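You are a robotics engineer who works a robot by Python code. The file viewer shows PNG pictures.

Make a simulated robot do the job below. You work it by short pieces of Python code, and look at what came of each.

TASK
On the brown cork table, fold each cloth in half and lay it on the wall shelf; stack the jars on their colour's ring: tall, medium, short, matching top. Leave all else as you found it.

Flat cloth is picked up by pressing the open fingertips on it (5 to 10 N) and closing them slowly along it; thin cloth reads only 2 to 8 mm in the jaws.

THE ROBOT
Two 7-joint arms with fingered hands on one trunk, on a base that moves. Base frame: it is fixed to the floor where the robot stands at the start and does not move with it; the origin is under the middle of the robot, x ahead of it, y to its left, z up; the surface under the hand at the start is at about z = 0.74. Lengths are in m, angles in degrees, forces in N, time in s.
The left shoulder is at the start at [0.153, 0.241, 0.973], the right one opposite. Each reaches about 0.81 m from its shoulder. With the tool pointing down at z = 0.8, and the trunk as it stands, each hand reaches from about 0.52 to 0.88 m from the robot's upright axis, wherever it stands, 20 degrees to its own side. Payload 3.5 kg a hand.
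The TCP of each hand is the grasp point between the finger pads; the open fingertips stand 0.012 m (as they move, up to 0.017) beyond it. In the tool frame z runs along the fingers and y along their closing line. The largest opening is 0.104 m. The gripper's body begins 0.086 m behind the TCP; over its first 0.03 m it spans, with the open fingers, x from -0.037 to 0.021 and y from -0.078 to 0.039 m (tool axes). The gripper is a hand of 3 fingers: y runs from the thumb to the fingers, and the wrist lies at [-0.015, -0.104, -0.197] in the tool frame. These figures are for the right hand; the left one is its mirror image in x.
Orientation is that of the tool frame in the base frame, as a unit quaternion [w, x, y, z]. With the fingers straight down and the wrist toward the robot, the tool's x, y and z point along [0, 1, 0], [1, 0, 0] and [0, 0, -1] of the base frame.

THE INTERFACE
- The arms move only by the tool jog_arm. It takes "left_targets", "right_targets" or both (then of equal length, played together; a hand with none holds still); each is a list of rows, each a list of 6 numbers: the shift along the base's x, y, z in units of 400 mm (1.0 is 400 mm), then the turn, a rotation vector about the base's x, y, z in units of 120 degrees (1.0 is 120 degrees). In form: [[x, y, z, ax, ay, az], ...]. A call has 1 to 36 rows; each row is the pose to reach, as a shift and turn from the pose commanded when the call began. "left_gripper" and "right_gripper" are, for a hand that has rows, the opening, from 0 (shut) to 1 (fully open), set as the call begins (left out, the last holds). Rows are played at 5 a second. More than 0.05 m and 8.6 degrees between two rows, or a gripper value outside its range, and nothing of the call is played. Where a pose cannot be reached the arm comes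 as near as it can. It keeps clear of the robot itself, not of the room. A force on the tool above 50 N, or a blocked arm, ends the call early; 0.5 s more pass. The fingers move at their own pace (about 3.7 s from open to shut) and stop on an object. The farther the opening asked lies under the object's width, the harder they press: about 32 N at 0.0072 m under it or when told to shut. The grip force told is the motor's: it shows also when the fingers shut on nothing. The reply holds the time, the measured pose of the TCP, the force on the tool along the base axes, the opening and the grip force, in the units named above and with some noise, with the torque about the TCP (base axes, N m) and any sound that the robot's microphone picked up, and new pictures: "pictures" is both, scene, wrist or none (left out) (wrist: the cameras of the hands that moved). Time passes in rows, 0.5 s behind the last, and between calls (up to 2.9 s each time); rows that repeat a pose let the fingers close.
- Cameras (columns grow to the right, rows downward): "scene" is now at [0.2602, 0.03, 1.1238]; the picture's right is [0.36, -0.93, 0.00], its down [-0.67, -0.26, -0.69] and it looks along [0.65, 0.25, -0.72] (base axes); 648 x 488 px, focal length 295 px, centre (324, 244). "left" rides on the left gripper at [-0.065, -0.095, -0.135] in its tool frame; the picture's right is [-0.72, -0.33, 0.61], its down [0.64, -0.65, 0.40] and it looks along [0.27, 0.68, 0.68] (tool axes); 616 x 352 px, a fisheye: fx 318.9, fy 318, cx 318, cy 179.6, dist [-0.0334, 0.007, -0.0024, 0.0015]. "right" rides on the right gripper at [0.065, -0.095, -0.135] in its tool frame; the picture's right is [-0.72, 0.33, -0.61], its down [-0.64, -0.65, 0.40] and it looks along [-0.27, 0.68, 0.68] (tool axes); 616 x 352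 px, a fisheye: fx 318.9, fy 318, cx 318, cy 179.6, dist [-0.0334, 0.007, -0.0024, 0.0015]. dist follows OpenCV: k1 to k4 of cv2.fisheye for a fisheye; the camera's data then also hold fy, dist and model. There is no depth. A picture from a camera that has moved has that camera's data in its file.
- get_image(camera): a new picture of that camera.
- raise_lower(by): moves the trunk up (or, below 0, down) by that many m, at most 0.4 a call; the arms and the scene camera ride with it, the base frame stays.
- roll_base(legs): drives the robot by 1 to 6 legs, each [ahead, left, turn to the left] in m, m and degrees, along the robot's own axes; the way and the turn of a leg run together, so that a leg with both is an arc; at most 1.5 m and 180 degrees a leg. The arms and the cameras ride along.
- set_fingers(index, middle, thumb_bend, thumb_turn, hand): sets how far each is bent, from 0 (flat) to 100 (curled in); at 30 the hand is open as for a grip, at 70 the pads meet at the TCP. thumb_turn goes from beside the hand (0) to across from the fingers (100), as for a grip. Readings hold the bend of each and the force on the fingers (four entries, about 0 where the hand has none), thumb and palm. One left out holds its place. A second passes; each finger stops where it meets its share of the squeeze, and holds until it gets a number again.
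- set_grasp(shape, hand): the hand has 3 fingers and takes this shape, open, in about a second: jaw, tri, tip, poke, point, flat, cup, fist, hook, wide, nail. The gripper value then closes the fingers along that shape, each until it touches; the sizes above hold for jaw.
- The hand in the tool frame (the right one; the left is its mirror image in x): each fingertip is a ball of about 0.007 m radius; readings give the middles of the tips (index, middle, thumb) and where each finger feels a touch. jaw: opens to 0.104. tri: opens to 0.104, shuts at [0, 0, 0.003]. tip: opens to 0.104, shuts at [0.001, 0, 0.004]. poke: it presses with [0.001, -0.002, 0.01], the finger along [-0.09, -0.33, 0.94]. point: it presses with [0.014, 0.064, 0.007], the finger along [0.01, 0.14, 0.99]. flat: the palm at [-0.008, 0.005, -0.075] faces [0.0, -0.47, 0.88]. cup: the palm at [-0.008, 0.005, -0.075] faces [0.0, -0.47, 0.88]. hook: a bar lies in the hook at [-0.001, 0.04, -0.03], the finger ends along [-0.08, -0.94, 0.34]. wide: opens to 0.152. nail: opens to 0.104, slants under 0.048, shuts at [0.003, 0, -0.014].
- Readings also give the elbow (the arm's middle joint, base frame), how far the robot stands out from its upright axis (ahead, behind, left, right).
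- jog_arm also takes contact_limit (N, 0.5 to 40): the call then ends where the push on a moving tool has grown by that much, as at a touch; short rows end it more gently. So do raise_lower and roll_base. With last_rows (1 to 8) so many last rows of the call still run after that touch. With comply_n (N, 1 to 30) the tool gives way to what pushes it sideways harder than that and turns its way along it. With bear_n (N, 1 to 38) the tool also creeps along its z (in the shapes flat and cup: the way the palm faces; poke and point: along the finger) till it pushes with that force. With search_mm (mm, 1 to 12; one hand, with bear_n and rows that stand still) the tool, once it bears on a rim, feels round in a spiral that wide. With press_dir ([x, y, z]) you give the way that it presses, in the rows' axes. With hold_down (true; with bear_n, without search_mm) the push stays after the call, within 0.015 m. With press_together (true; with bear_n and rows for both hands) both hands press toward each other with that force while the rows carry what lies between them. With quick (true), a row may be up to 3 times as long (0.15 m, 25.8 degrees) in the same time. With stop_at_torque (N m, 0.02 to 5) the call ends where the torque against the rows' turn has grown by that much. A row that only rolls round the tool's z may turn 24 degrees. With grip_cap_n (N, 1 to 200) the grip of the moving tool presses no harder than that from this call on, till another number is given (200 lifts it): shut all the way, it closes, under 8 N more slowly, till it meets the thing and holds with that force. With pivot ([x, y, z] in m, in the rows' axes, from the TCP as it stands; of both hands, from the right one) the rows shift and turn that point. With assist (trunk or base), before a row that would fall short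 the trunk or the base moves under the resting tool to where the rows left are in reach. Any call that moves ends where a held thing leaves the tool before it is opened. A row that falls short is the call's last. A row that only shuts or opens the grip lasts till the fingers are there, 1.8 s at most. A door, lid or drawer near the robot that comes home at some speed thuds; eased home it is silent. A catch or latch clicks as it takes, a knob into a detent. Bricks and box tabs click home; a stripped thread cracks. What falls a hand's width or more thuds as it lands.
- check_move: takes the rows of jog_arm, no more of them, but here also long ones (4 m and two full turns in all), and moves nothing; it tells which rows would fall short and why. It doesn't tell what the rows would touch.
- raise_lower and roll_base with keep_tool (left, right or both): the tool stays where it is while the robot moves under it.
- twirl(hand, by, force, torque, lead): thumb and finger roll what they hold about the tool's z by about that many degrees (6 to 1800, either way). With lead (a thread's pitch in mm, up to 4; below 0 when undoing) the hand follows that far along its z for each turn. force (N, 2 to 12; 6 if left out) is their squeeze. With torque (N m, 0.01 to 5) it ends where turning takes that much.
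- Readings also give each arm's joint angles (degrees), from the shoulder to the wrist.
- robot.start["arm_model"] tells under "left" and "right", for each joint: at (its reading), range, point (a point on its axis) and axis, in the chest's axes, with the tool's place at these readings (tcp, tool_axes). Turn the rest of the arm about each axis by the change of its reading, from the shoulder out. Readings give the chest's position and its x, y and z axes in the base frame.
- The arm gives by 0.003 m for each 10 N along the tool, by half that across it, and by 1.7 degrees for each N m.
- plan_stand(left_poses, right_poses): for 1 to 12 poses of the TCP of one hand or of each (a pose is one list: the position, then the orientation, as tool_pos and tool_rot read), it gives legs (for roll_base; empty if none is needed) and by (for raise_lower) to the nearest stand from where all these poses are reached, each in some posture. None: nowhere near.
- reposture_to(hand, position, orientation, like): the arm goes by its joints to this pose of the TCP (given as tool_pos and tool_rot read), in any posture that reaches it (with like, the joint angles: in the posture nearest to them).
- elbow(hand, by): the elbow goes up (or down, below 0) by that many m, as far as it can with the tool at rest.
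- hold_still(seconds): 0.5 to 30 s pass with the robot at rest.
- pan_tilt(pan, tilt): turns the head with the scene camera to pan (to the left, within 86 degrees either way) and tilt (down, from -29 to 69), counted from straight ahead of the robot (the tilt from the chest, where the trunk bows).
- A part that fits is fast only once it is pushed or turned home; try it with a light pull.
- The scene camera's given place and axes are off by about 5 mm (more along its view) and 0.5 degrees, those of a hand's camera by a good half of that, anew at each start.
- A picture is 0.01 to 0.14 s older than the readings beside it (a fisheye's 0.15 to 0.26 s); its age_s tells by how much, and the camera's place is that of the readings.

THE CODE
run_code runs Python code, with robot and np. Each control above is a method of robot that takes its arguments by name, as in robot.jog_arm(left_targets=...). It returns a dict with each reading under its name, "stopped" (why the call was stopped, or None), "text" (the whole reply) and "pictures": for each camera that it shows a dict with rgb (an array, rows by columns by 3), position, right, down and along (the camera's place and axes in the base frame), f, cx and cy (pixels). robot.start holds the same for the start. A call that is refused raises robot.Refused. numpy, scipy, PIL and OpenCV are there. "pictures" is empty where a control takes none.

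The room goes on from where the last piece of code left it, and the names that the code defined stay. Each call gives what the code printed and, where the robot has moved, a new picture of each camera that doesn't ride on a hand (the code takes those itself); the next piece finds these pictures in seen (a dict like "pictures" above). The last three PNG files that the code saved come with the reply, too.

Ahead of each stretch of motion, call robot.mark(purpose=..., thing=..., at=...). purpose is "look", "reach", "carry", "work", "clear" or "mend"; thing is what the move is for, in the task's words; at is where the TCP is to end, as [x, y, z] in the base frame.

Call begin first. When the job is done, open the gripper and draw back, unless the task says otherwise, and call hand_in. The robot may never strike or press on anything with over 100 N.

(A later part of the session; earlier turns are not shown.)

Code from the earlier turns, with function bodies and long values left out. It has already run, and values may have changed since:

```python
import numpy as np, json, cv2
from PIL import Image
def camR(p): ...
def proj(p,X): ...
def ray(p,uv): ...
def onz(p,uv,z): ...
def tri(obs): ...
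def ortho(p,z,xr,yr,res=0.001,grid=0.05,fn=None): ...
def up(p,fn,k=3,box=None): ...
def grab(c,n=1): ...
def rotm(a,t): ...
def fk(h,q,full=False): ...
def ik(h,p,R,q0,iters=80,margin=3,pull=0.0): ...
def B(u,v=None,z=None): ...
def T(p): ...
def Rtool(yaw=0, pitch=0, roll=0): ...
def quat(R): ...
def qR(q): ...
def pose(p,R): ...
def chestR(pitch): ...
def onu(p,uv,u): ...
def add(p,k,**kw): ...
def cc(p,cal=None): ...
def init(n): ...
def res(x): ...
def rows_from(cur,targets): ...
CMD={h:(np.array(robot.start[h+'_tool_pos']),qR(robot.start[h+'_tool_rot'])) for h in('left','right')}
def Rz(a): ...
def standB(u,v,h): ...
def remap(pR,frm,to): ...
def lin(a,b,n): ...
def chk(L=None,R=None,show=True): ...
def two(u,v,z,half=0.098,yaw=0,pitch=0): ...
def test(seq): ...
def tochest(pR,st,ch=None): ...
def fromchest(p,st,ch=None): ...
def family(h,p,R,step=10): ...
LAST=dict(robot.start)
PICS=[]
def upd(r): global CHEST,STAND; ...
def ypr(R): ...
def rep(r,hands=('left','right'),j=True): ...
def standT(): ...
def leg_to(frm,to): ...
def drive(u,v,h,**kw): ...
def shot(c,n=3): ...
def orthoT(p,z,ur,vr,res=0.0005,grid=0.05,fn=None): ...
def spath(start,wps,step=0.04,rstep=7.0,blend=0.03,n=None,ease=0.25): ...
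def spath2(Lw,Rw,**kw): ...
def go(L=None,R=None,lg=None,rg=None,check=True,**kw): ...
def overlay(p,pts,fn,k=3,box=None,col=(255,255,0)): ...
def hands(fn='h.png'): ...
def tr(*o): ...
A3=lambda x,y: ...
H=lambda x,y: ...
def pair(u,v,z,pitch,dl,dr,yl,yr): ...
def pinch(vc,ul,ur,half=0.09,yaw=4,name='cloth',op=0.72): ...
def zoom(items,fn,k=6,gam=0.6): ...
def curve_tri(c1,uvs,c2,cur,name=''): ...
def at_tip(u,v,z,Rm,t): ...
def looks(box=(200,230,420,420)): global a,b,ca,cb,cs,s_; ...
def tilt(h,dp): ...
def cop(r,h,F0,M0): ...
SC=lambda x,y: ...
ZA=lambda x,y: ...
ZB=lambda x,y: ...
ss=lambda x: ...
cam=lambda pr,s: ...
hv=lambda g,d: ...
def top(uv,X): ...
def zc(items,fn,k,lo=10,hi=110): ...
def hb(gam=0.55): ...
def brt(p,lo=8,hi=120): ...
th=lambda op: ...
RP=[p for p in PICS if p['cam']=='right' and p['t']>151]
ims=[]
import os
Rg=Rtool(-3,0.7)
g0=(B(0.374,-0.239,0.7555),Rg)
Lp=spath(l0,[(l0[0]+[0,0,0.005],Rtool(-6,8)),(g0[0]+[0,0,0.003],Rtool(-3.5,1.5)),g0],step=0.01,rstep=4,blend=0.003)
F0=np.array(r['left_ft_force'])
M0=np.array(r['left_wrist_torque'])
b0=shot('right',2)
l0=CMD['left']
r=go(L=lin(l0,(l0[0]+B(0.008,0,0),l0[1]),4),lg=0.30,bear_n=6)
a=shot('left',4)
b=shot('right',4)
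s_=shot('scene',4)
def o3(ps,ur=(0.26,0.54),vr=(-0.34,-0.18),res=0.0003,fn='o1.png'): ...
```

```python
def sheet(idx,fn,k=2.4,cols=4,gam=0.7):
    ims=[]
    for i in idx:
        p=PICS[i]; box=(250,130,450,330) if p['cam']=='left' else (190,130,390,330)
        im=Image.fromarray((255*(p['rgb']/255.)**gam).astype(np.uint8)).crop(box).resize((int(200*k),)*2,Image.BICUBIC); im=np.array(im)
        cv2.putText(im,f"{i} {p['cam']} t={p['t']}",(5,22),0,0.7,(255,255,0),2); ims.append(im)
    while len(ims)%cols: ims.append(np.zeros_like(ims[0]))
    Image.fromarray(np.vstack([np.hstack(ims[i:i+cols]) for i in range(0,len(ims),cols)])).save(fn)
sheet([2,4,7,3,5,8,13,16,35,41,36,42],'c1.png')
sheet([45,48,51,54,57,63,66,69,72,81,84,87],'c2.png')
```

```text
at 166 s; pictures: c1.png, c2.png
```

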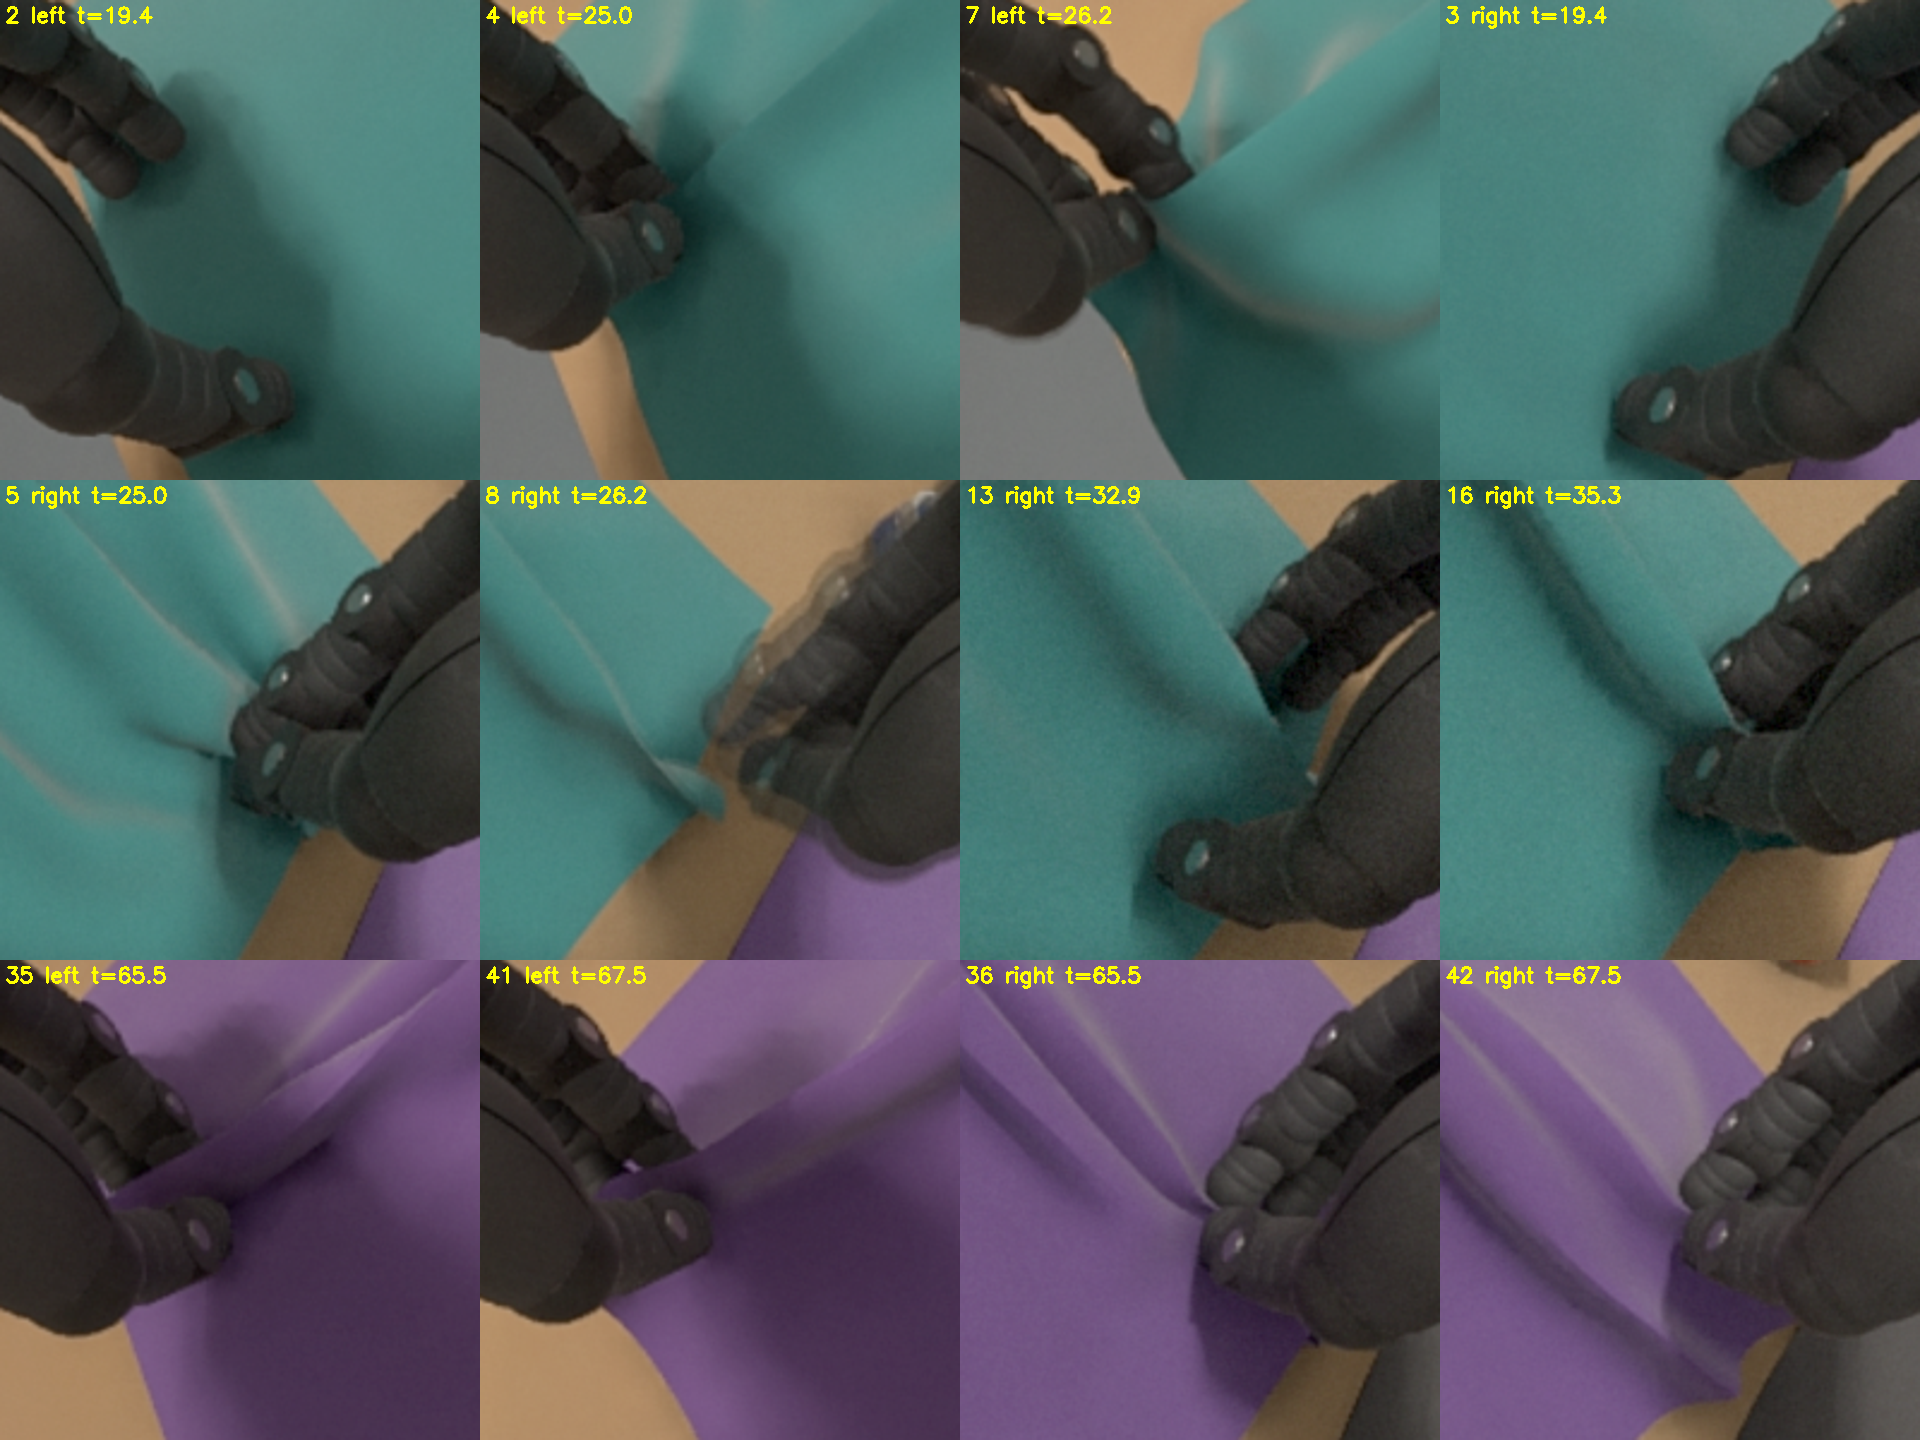

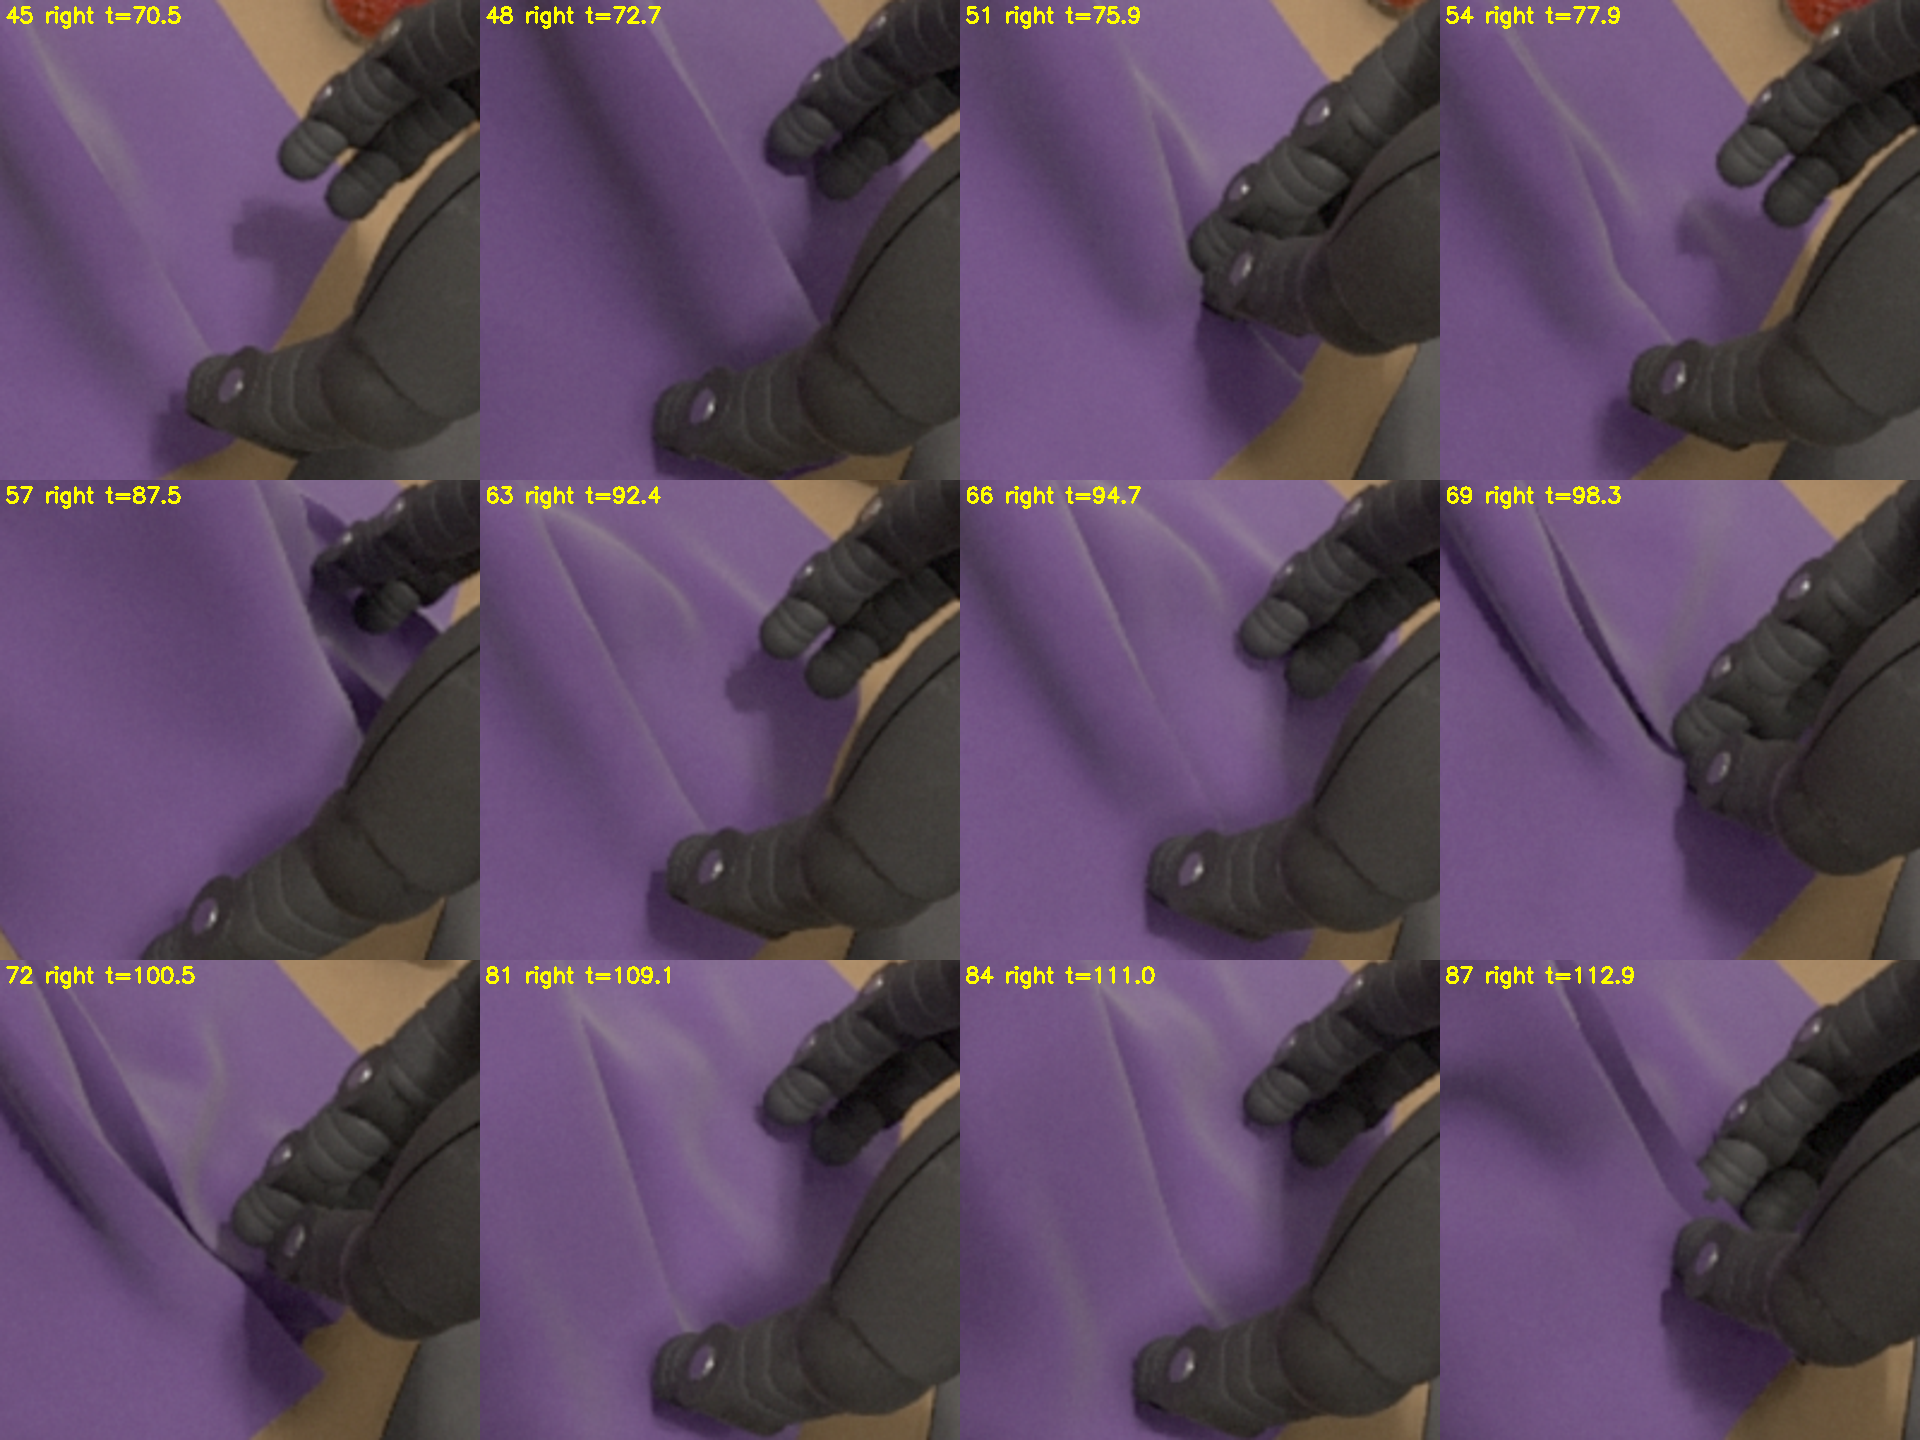

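```python
robot.mark(purpose='work',thing='black cloth',at=[float(x) for x in B(0.382,-0.24,0.772)])
l0=CMD['left']
r=go(L=[l0]*4,lg=0.0,bear_n=7,grip_cap_n=25); rep(r,('left',))
a0=shot('left',3); b0=shot('right',3)
l0=CMD['left']
r=go(L=spath(l0,[(l0[0]+[0,0,0.022],l0[1])],step=0.006)); rep(r,('left',))
a=shot('left',4); b=shot('right',4); s_=shot('scene',4); ca,cb,cs=cc(a),cc(b),cc(s_); hb()
zc([(a0,(270,160,420,320)),(a,(270,160,420,320))],'z1.png',6,10,90)
```

```text
t 167.3 stopped: stopped in row 1 (left hand): the held thing left the tool; the commanded pose is now the measured one
  left T [ 0.3838 -0.2395  0.7524] ypr [-3.   1.4 -0.2] F [-0.1, 1.2, 6.3] M [0.02, 0.1, -0.02] w 0.0 gf 0.2 ff [0.1, 0.0, 0.1, 0.0, 0.0, 0.0]
     tips [[-0.0058, 0.0078, 0.0039], [0.0113, 0.0059, 0.0041], [0.001, -0.0043, 0.0019]] q [105.4, 18.7, -88.1, 113.4, 45.8, -92.5, 89.8]
  > left joints allow a turn about the tool's z of : [220.0, -120.0]
  > stopped in row 1 (left hand) : the held thing left the tool; the commanded pose is now the measured one
t 168.8 stopped: None
  left T [ 0.3834 -0.2396  0.7721] ypr [-3.   1.2 -0. ] F [0.1, 0.1, -0.6] M [0.0, -0.01, -0.02] w 0.0 gf 4.9 ff [0.1, 0.0, 0.1, 0.1, 0.0, 0.1]
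     tips [[-0.0062, 0.004, 0.0042], [0.0107, 0.0046, 0.0039], [0.0014, -0.0037, 0.0022]] q [107.1, 18.6, -85.8, 113.6, 48.4, -94.2, 88.8]
  > left joints allow a turn about the tool's z of : [220.0, -110.0]
at 169 s; pictures: scene, h.png, z1.png
```

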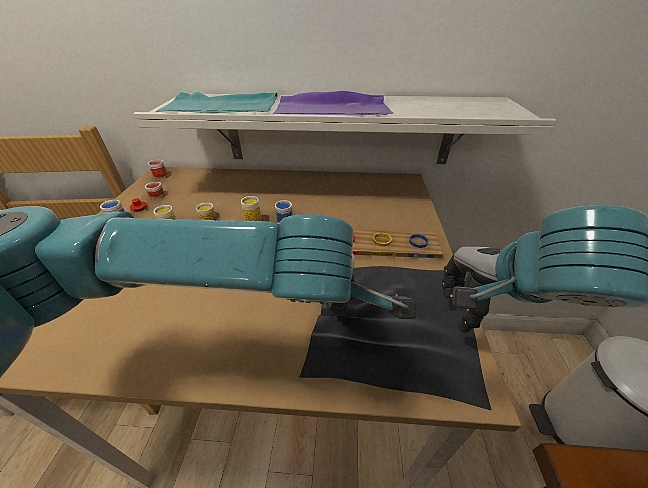

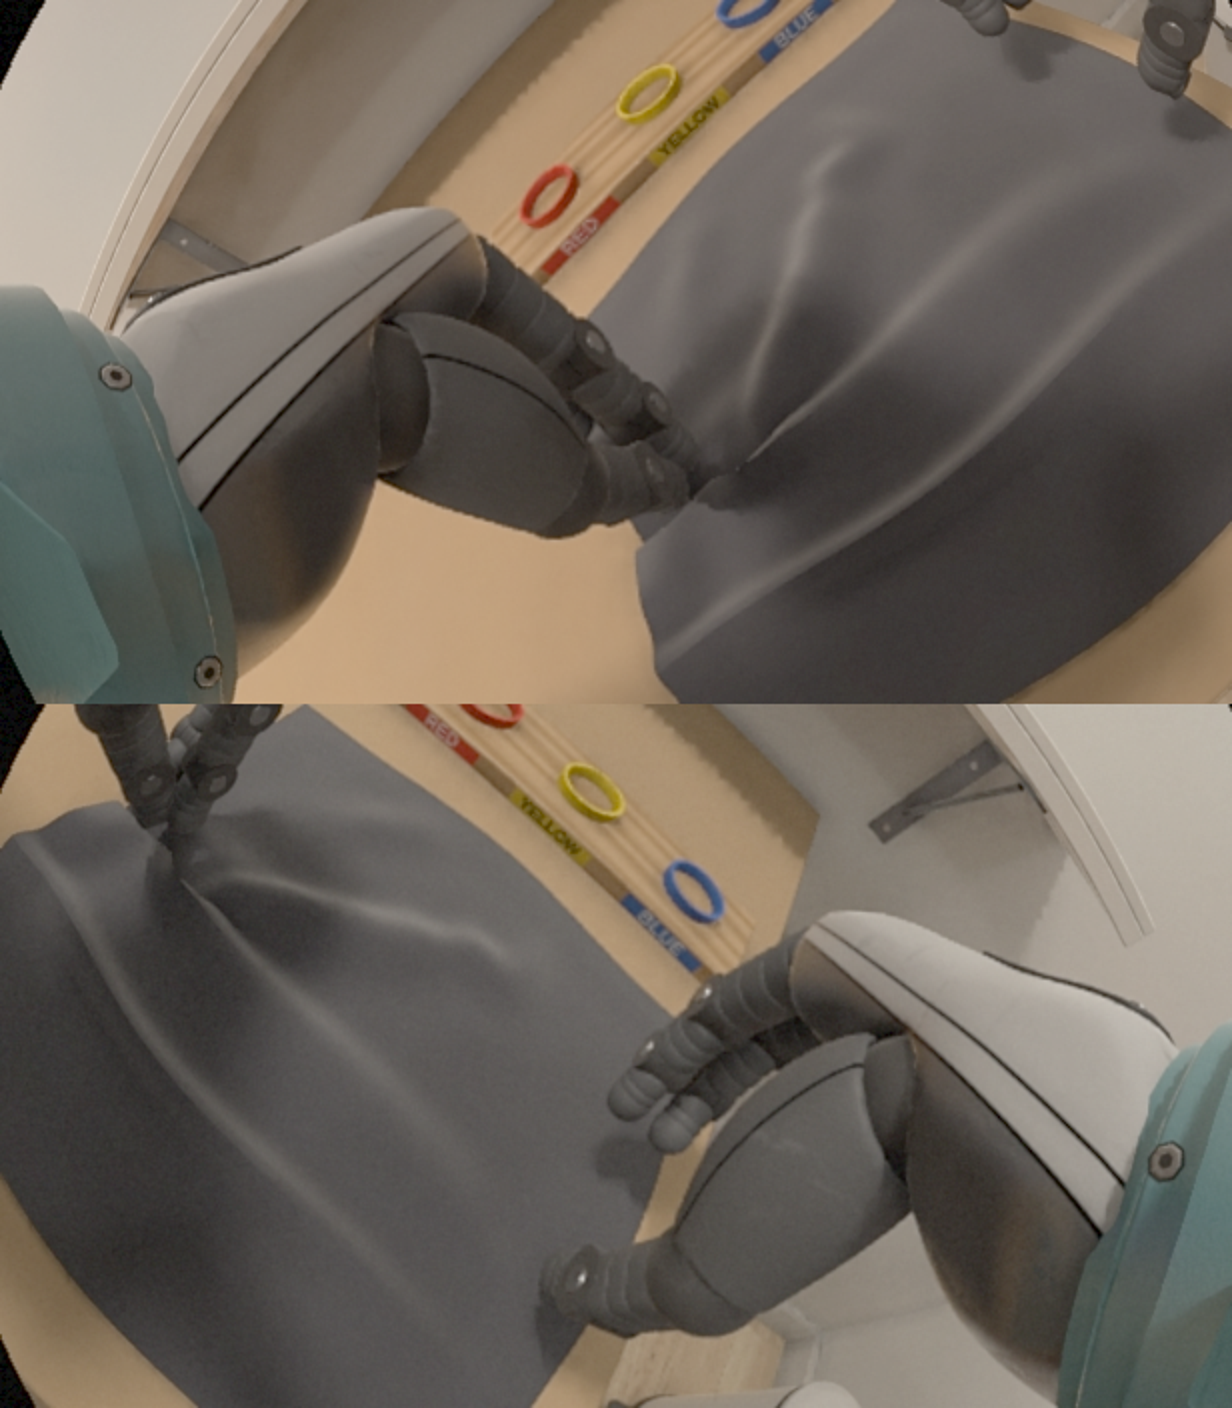

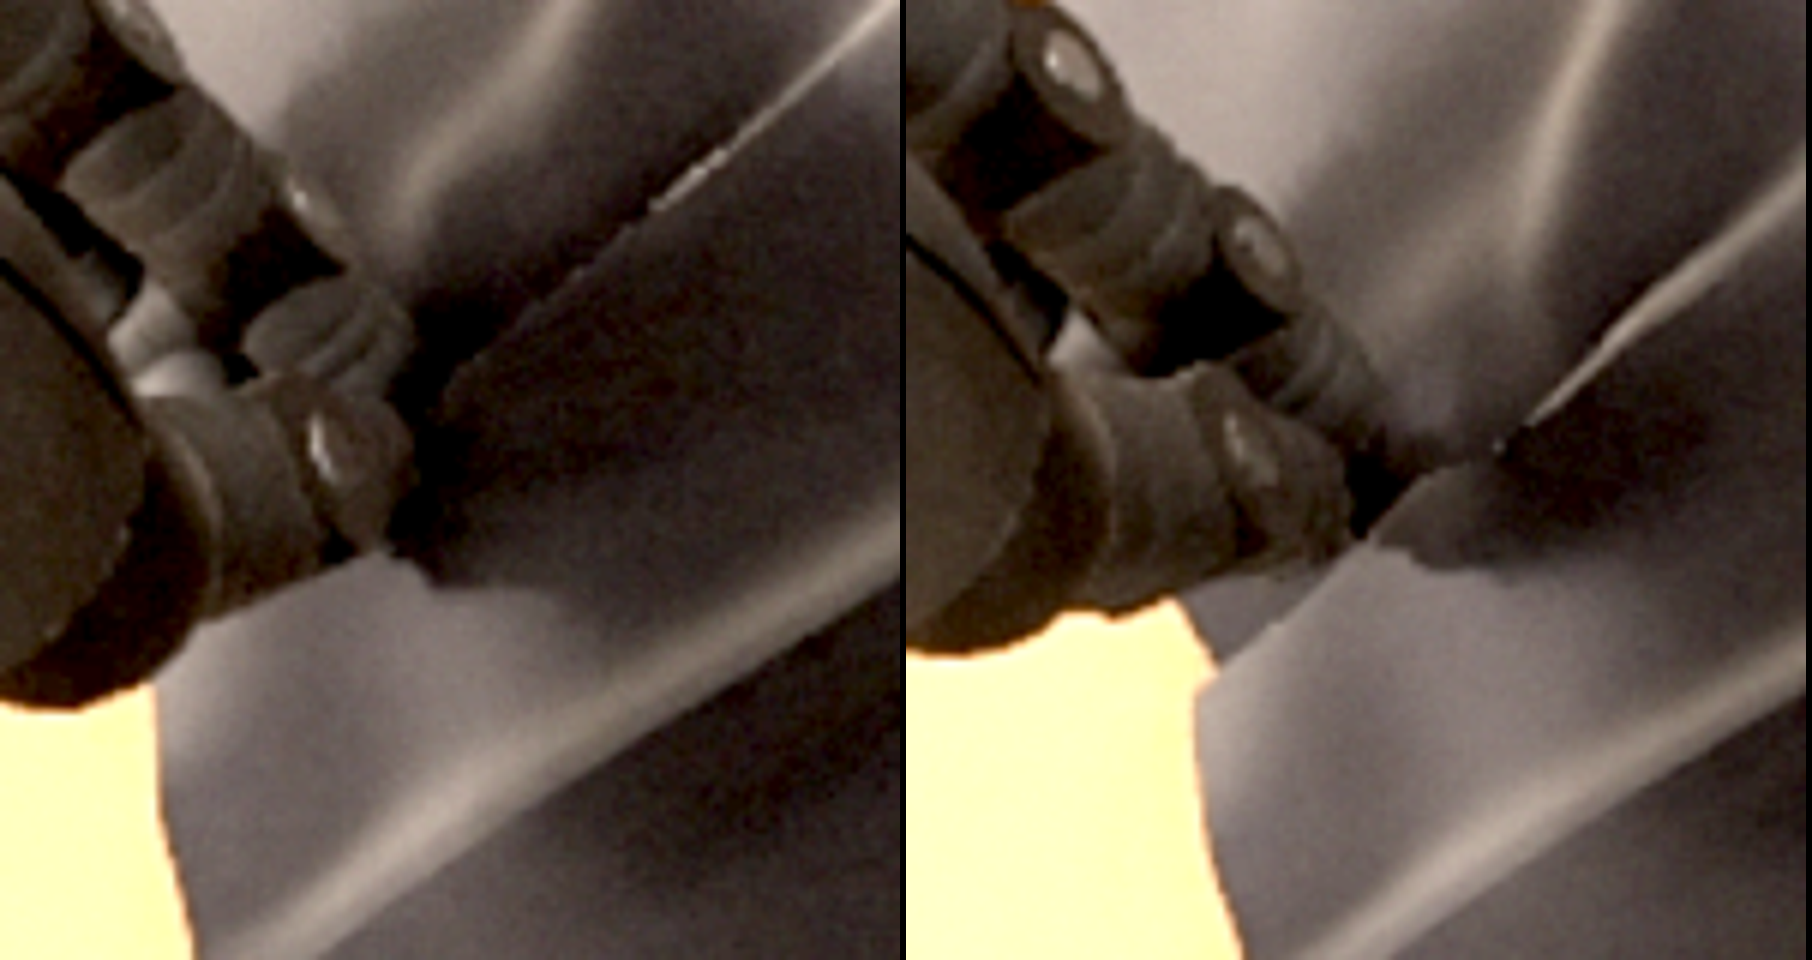

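```python
a=shot('left',8); b=shot('right',8); s_=shot('scene',8); ca,cb,cs=cc(a),cc(b),cc(s_)
zc([(a,(300,200,430,352)),(b,(0,20,140,150))],'z1.png',7,10,100)
zc([(s_,(295,295,480,380))],'z2.png',10,5,100)
o3([a,b],ur=(0.26,0.52),vr=(-0.46,-0.18),res=0.0003)
```

```text
at 169 s; pictures: z1.png, z2.png, o1.png
```

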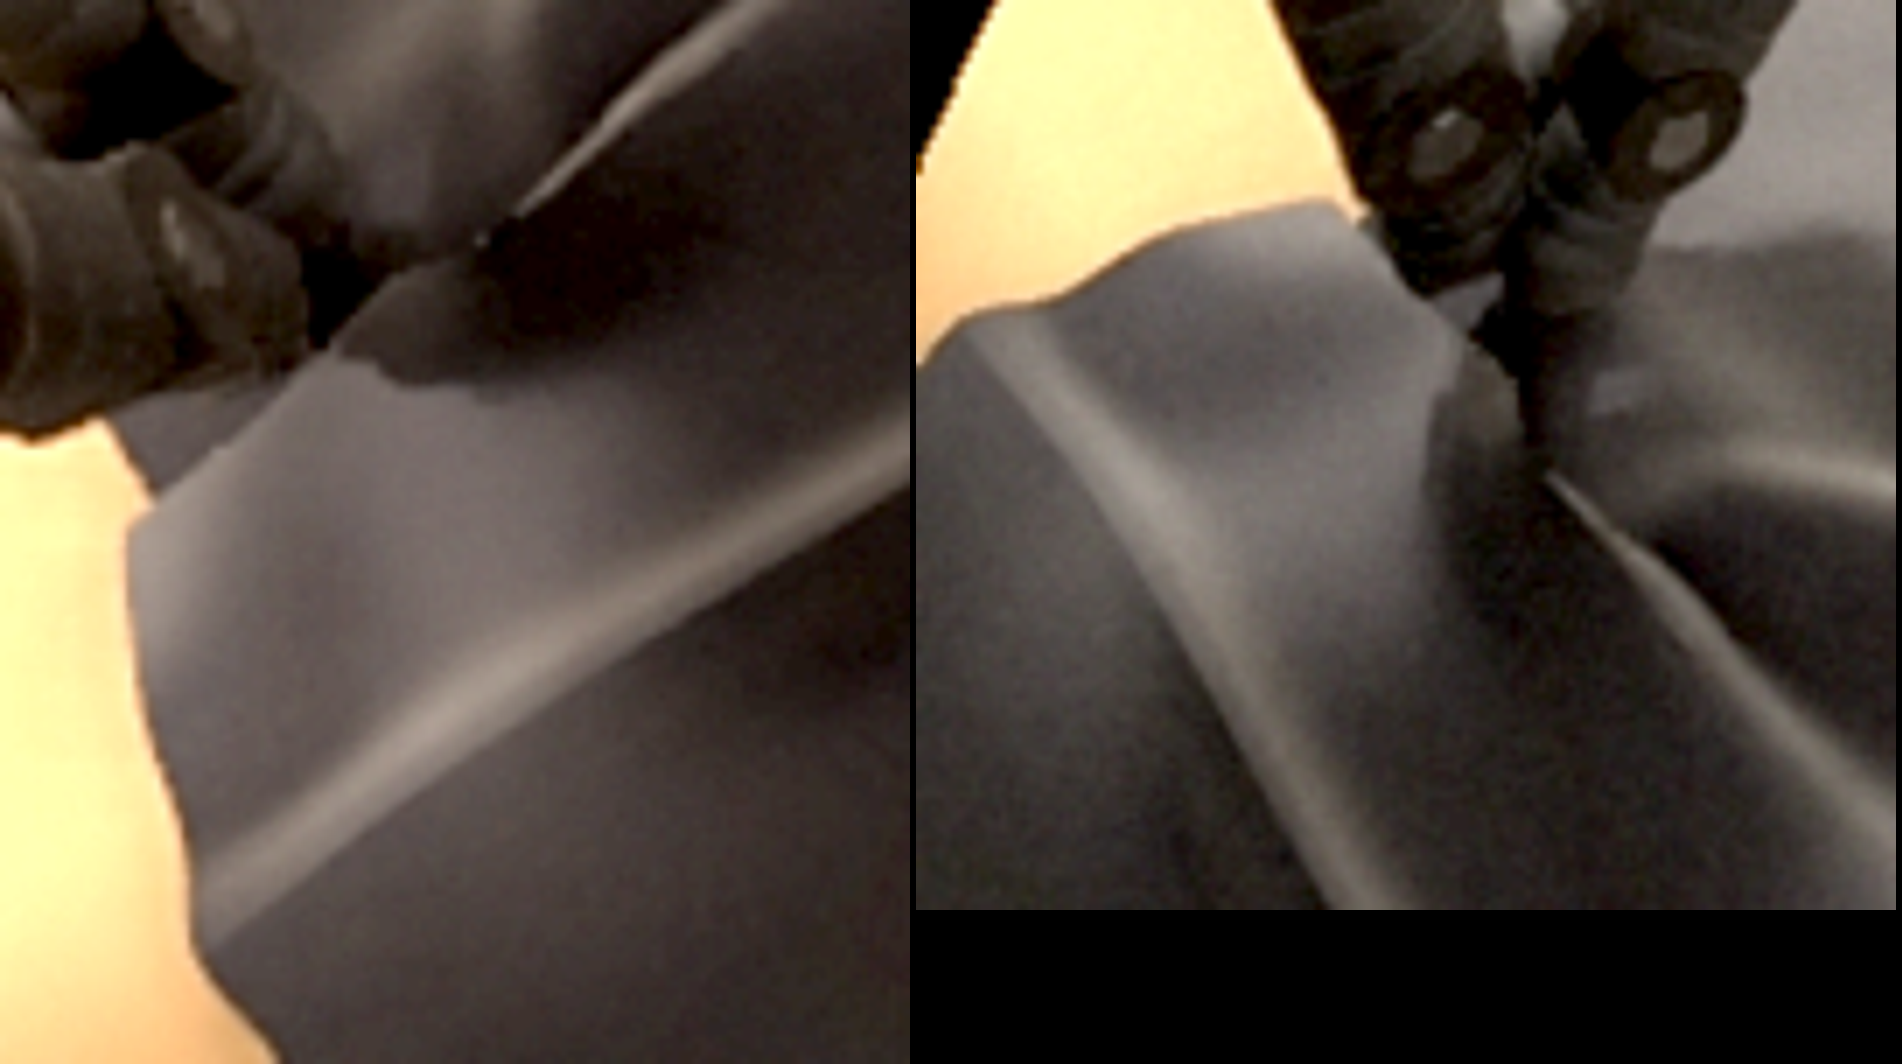

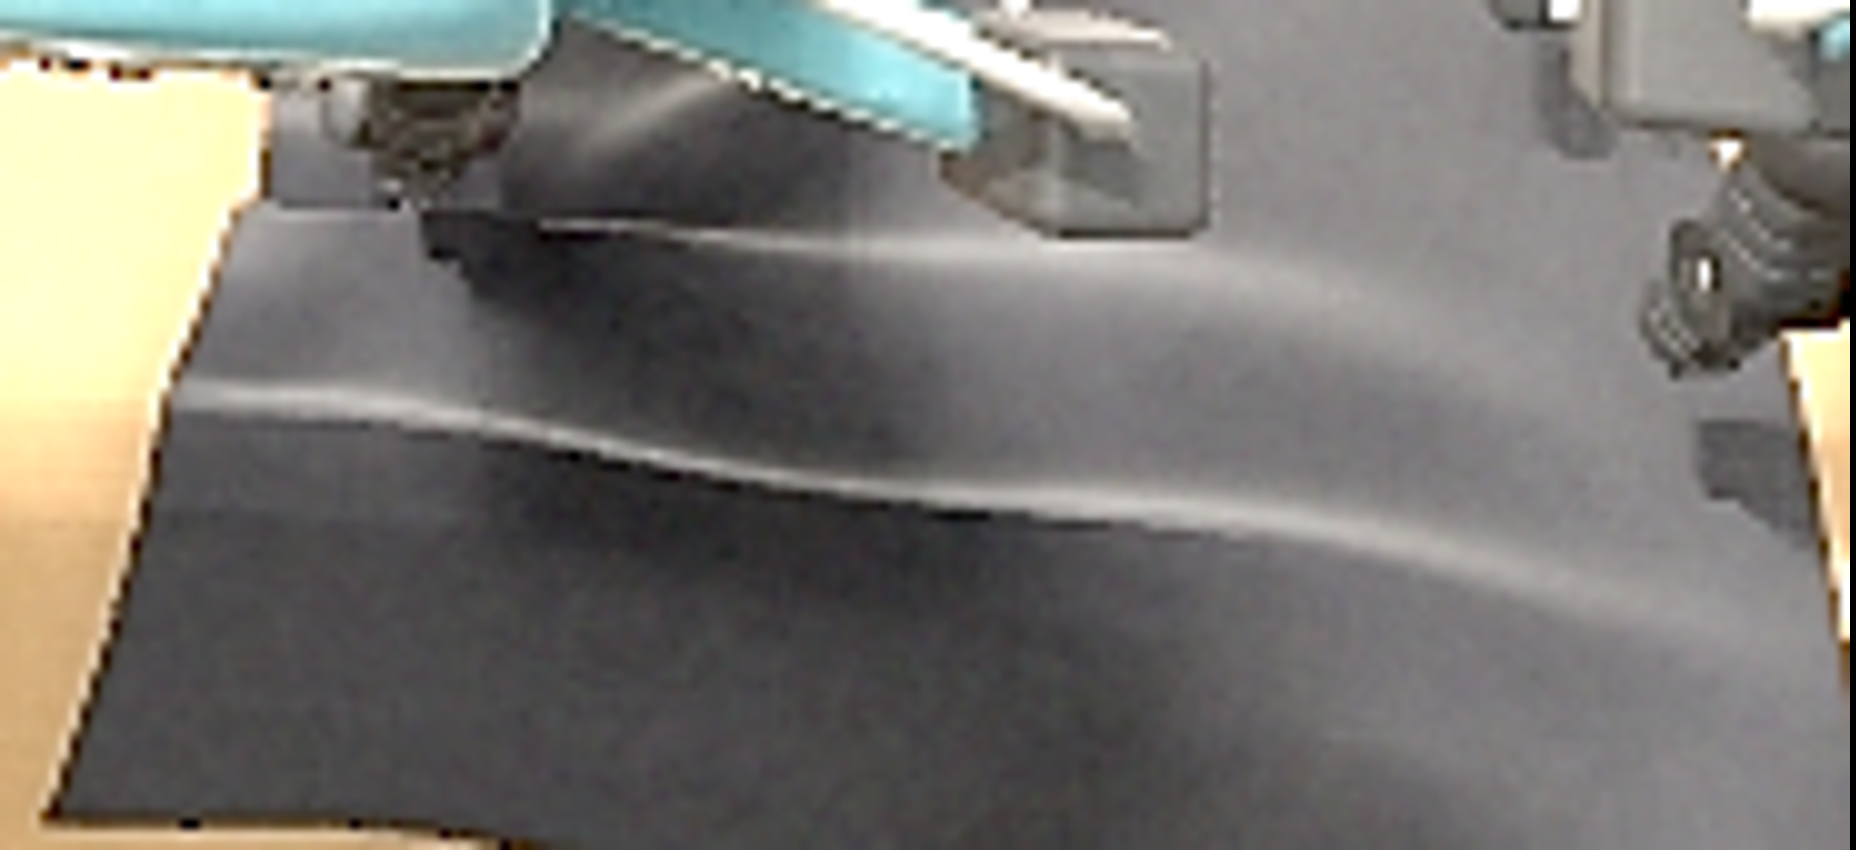

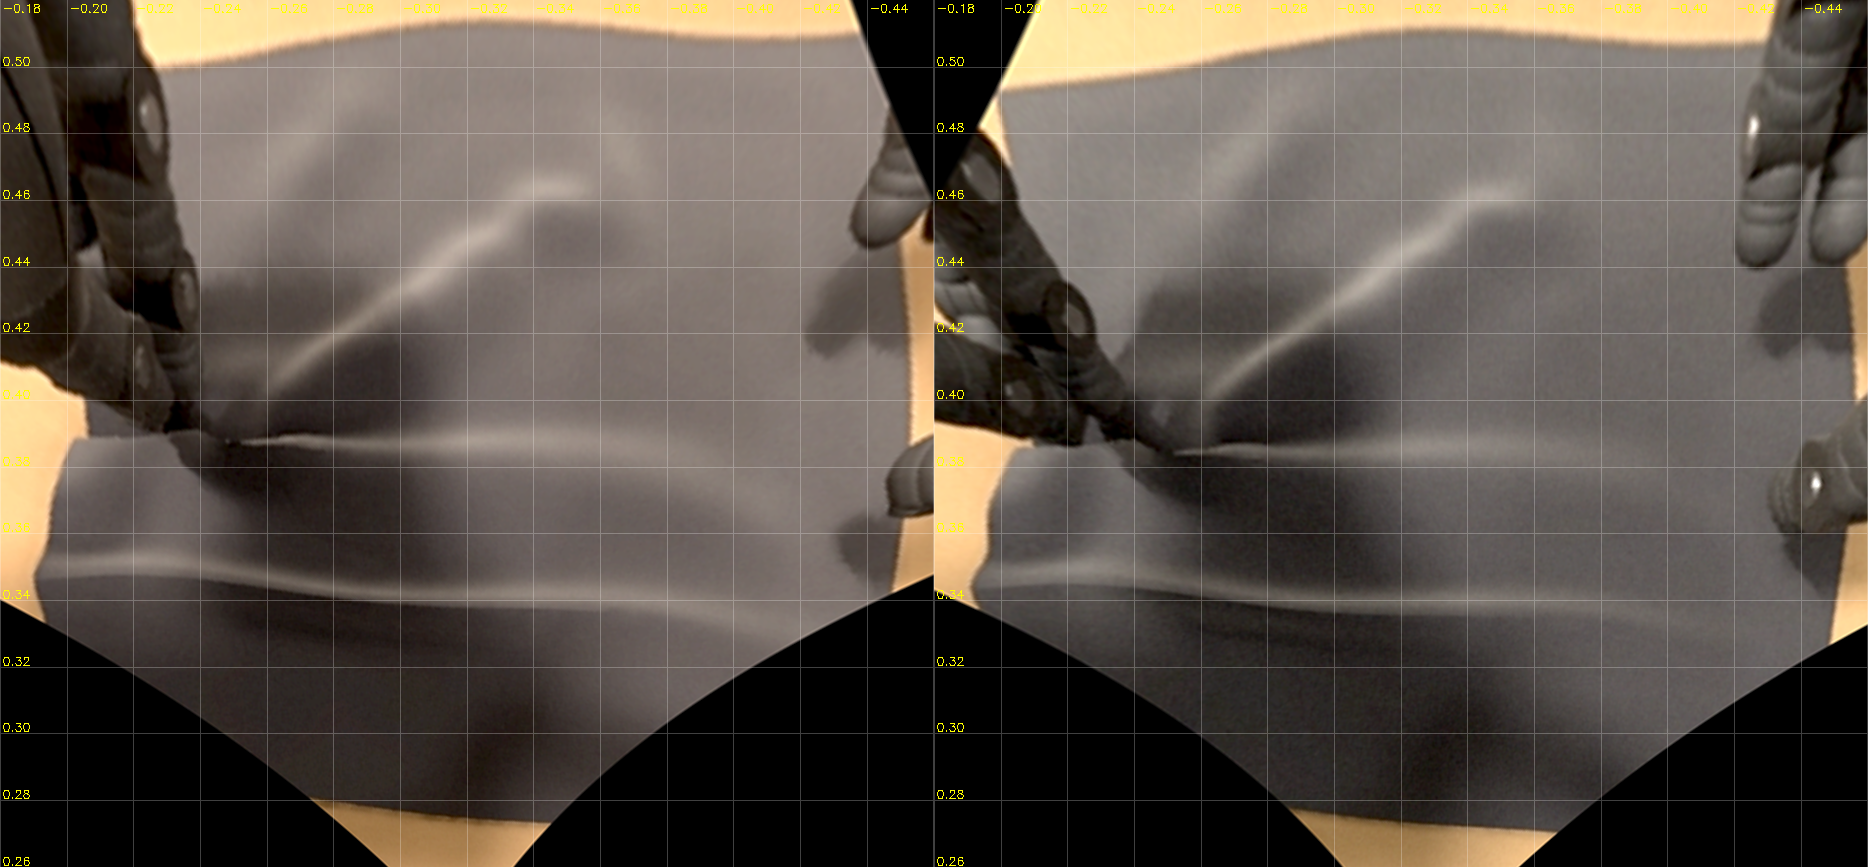

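```python
robot.mark(purpose='mend',thing='black cloth',at=[float(x) for x in B(0.383,-0.254,0.7537)])
Rg=Rtool(-3,0.6); l0=CMD['left']
Lp=lin(l0,(B(0.3825,-0.254,0.772),Rg),3)+spath((B(0.3825,-0.254,0.772),Rg),[(B(0.382,-0.254,0.7542),Rg),(B(0.3735,-0.2537,0.7538),Rg)],step=0.006,blend=0.004)
r=go(L=Lp,lg=0.22,grip_cap_n=10); rep(r,('left',))
a=shot('left',6); b=shot('right',6); s_=shot('scene',6); ca,cb,cs=cc(a),cc(b),cc(s_)
zc([(a,(280,170,410,320)),(b,(10,20,160,160))],'z1.png',7,10,100)
```

```text
t 171.4 stopped: None
  left T [ 0.3734 -0.2538  0.7538] ypr [-3.   0.7 -0.1] F [0.5, -0.1, -0.2] M [0.04, 0.05, 0.0] w 0.0218 gf 0.1 ff [0.0, 0.0, 0.1, 0.0, 0.0, 0.0]
     tips [[-0.0059, 0.0178, 0.004], [0.0111, 0.0183, 0.0039], [-0.0001, -0.0197, 0.0033]] q [104.9, 16.0, -87.1, 113.1, 46.2, -94.9, 90.9]
  > left joints allow a turn about the tool's z of : [220.0, -40.0]
at 171 s; pictures: scene, z1.png
```

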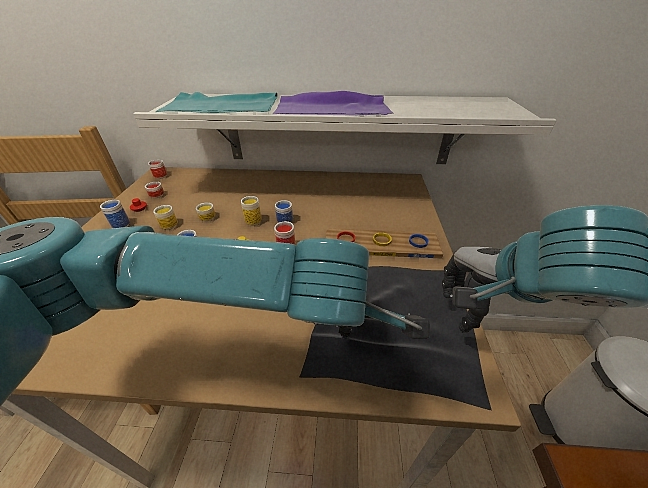

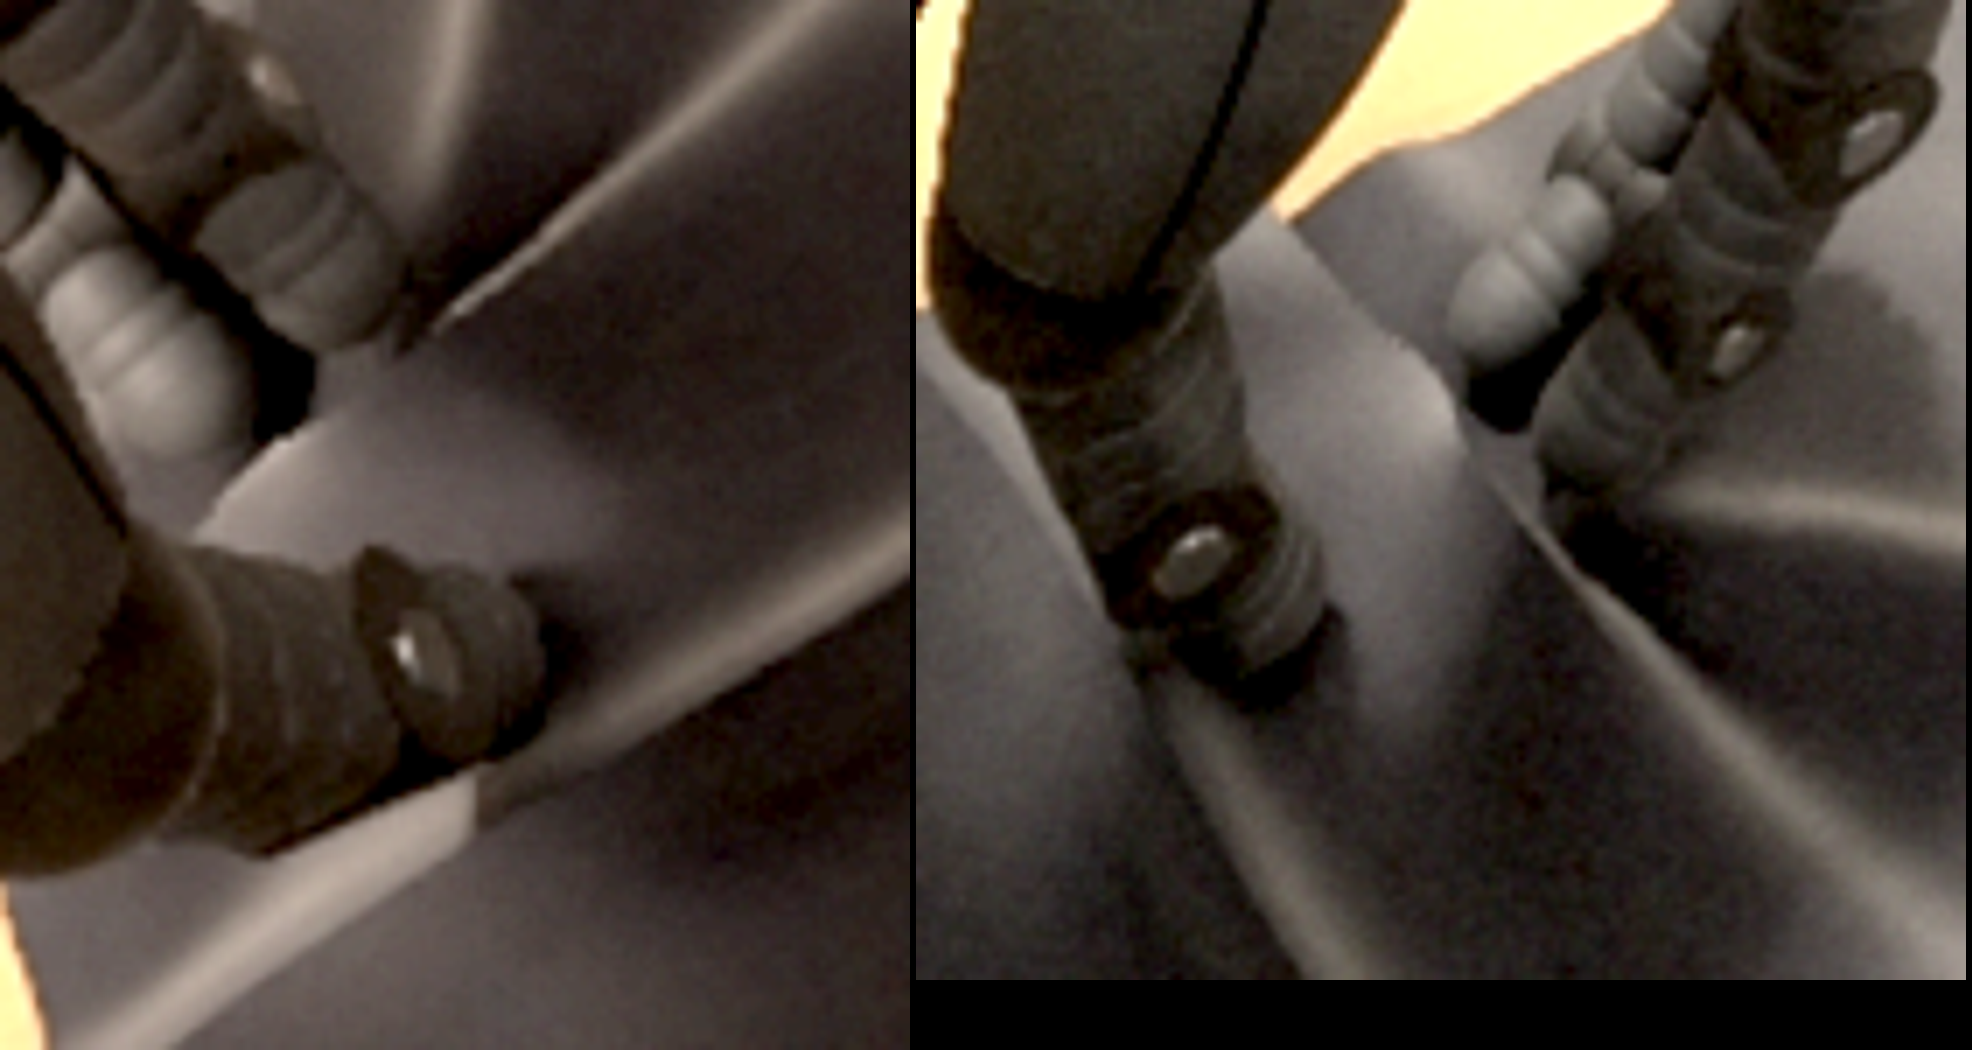

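```python
def prof(p,v,ur,z=0.7412,dv=0.003):
    us=np.arange(ur[0],ur[1],0.0002); out=0
    for vv in np.linspace(v-dv,v+dv,7):
        X=np.array([B(u,vv,z) for u in us]); uv=proj(cc(p),X).astype(np.float32)
        out=out+cv2.remap(p['rgb'].astype(np.float32).mean(2),uv[None,:,0],uv[None,:,1],cv2.INTER_CUBIC)[0]
    return us,out/7
import matplotlib; matplotlib.use('Agg'); import matplotlib.pyplot as plt
fig,ax=plt.subplots(4,1,figsize=(14,12))
for k,v in enumerate((-0.27,-0.285,-0.30,-0.33)):
    for nm,p in(('left',a),('right',b),('scene',s_)):
        us,y=prof(p,v,(0.26,0.53)); ax[k].plot(us,np.log(y+1),label=nm)
    ax[k].set_title(str(v)); ax[k].set_xticks(np.arange(0.26,0.53,0.01)); ax[k].grid(); ax[k].legend()
plt.tight_layout(); plt.savefig('pl.png',dpi=110); plt.close()
for p in(ca,cb,cs): print(T(p['position']))
```

```text
Traceback (most recent call last):
  File "code88", line 8, in <module>
    import matplotlib; matplotlib.use('Agg'); import matplotlib.pyplot as plt
    ^^^^^^^^^^^^^^^^^
ModuleNotFoundError: No module named 'matplotlib'
at 171 s; pictures: none, as the robot has not moved
```

```python
W_=1620; im=np.full((4*260,W_,3),255,np.uint8)
for k,v in enumerate((-0.27,-0.285,-0.30,-0.33)):
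    for u in np.arange(0.26,0.531,0.01):
        x=int((u-0.26)/0.27*W_); cv2.line(im,(x,k*260),(x,k*260+259),(220,220,220),1); cv2.putText(im,f'{u:.2f}',(x+2,k*260+255),0,0.4,(0,0,0),1)
    for col,p in(((255,0,0),a),((0,150,0),b),((0,0,255),s_)):
        us,y=prof(p,v,(0.26,0.53)); y=np.log(y+1); yy=k*260+240-(y-2.5)/2.6*230
        cv2.polylines(im,[np.stack([(us-0.26)/0.27*W_,np.clip(yy,k*260,k*260+259)],1).astype(np.int32)],False,col,1)
    cv2.putText(im,str(v),(5,k*260+20),0,0.6,(0,0,0),2)
Image.fromarray(im).save('pl.png')
for p in(ca,cb,cs): print(T(p['position']))
```

```text
code89:7: RuntimeWarning: invalid value encountered in log
  us,y=prof(p,v,(0.26,0.53)); y=np.log(y+1); yy=k*260+240-(y-2.5)/2.6*230
code89:8: RuntimeWarning: invalid value encountered in cast
  cv2.polylines(im,[np.stack([(us-0.26)/0.27*W_,np.clip(yy,k*260,k*260+259)],1).astype(np.int32)],False,col,1)
[ 0.2697 -0.3086  0.8902]
[ 0.2849 -0.3598  0.9195]
[ 0.0906 -0.2411  1.1417]
at 171 s; pictures: pl.png
```

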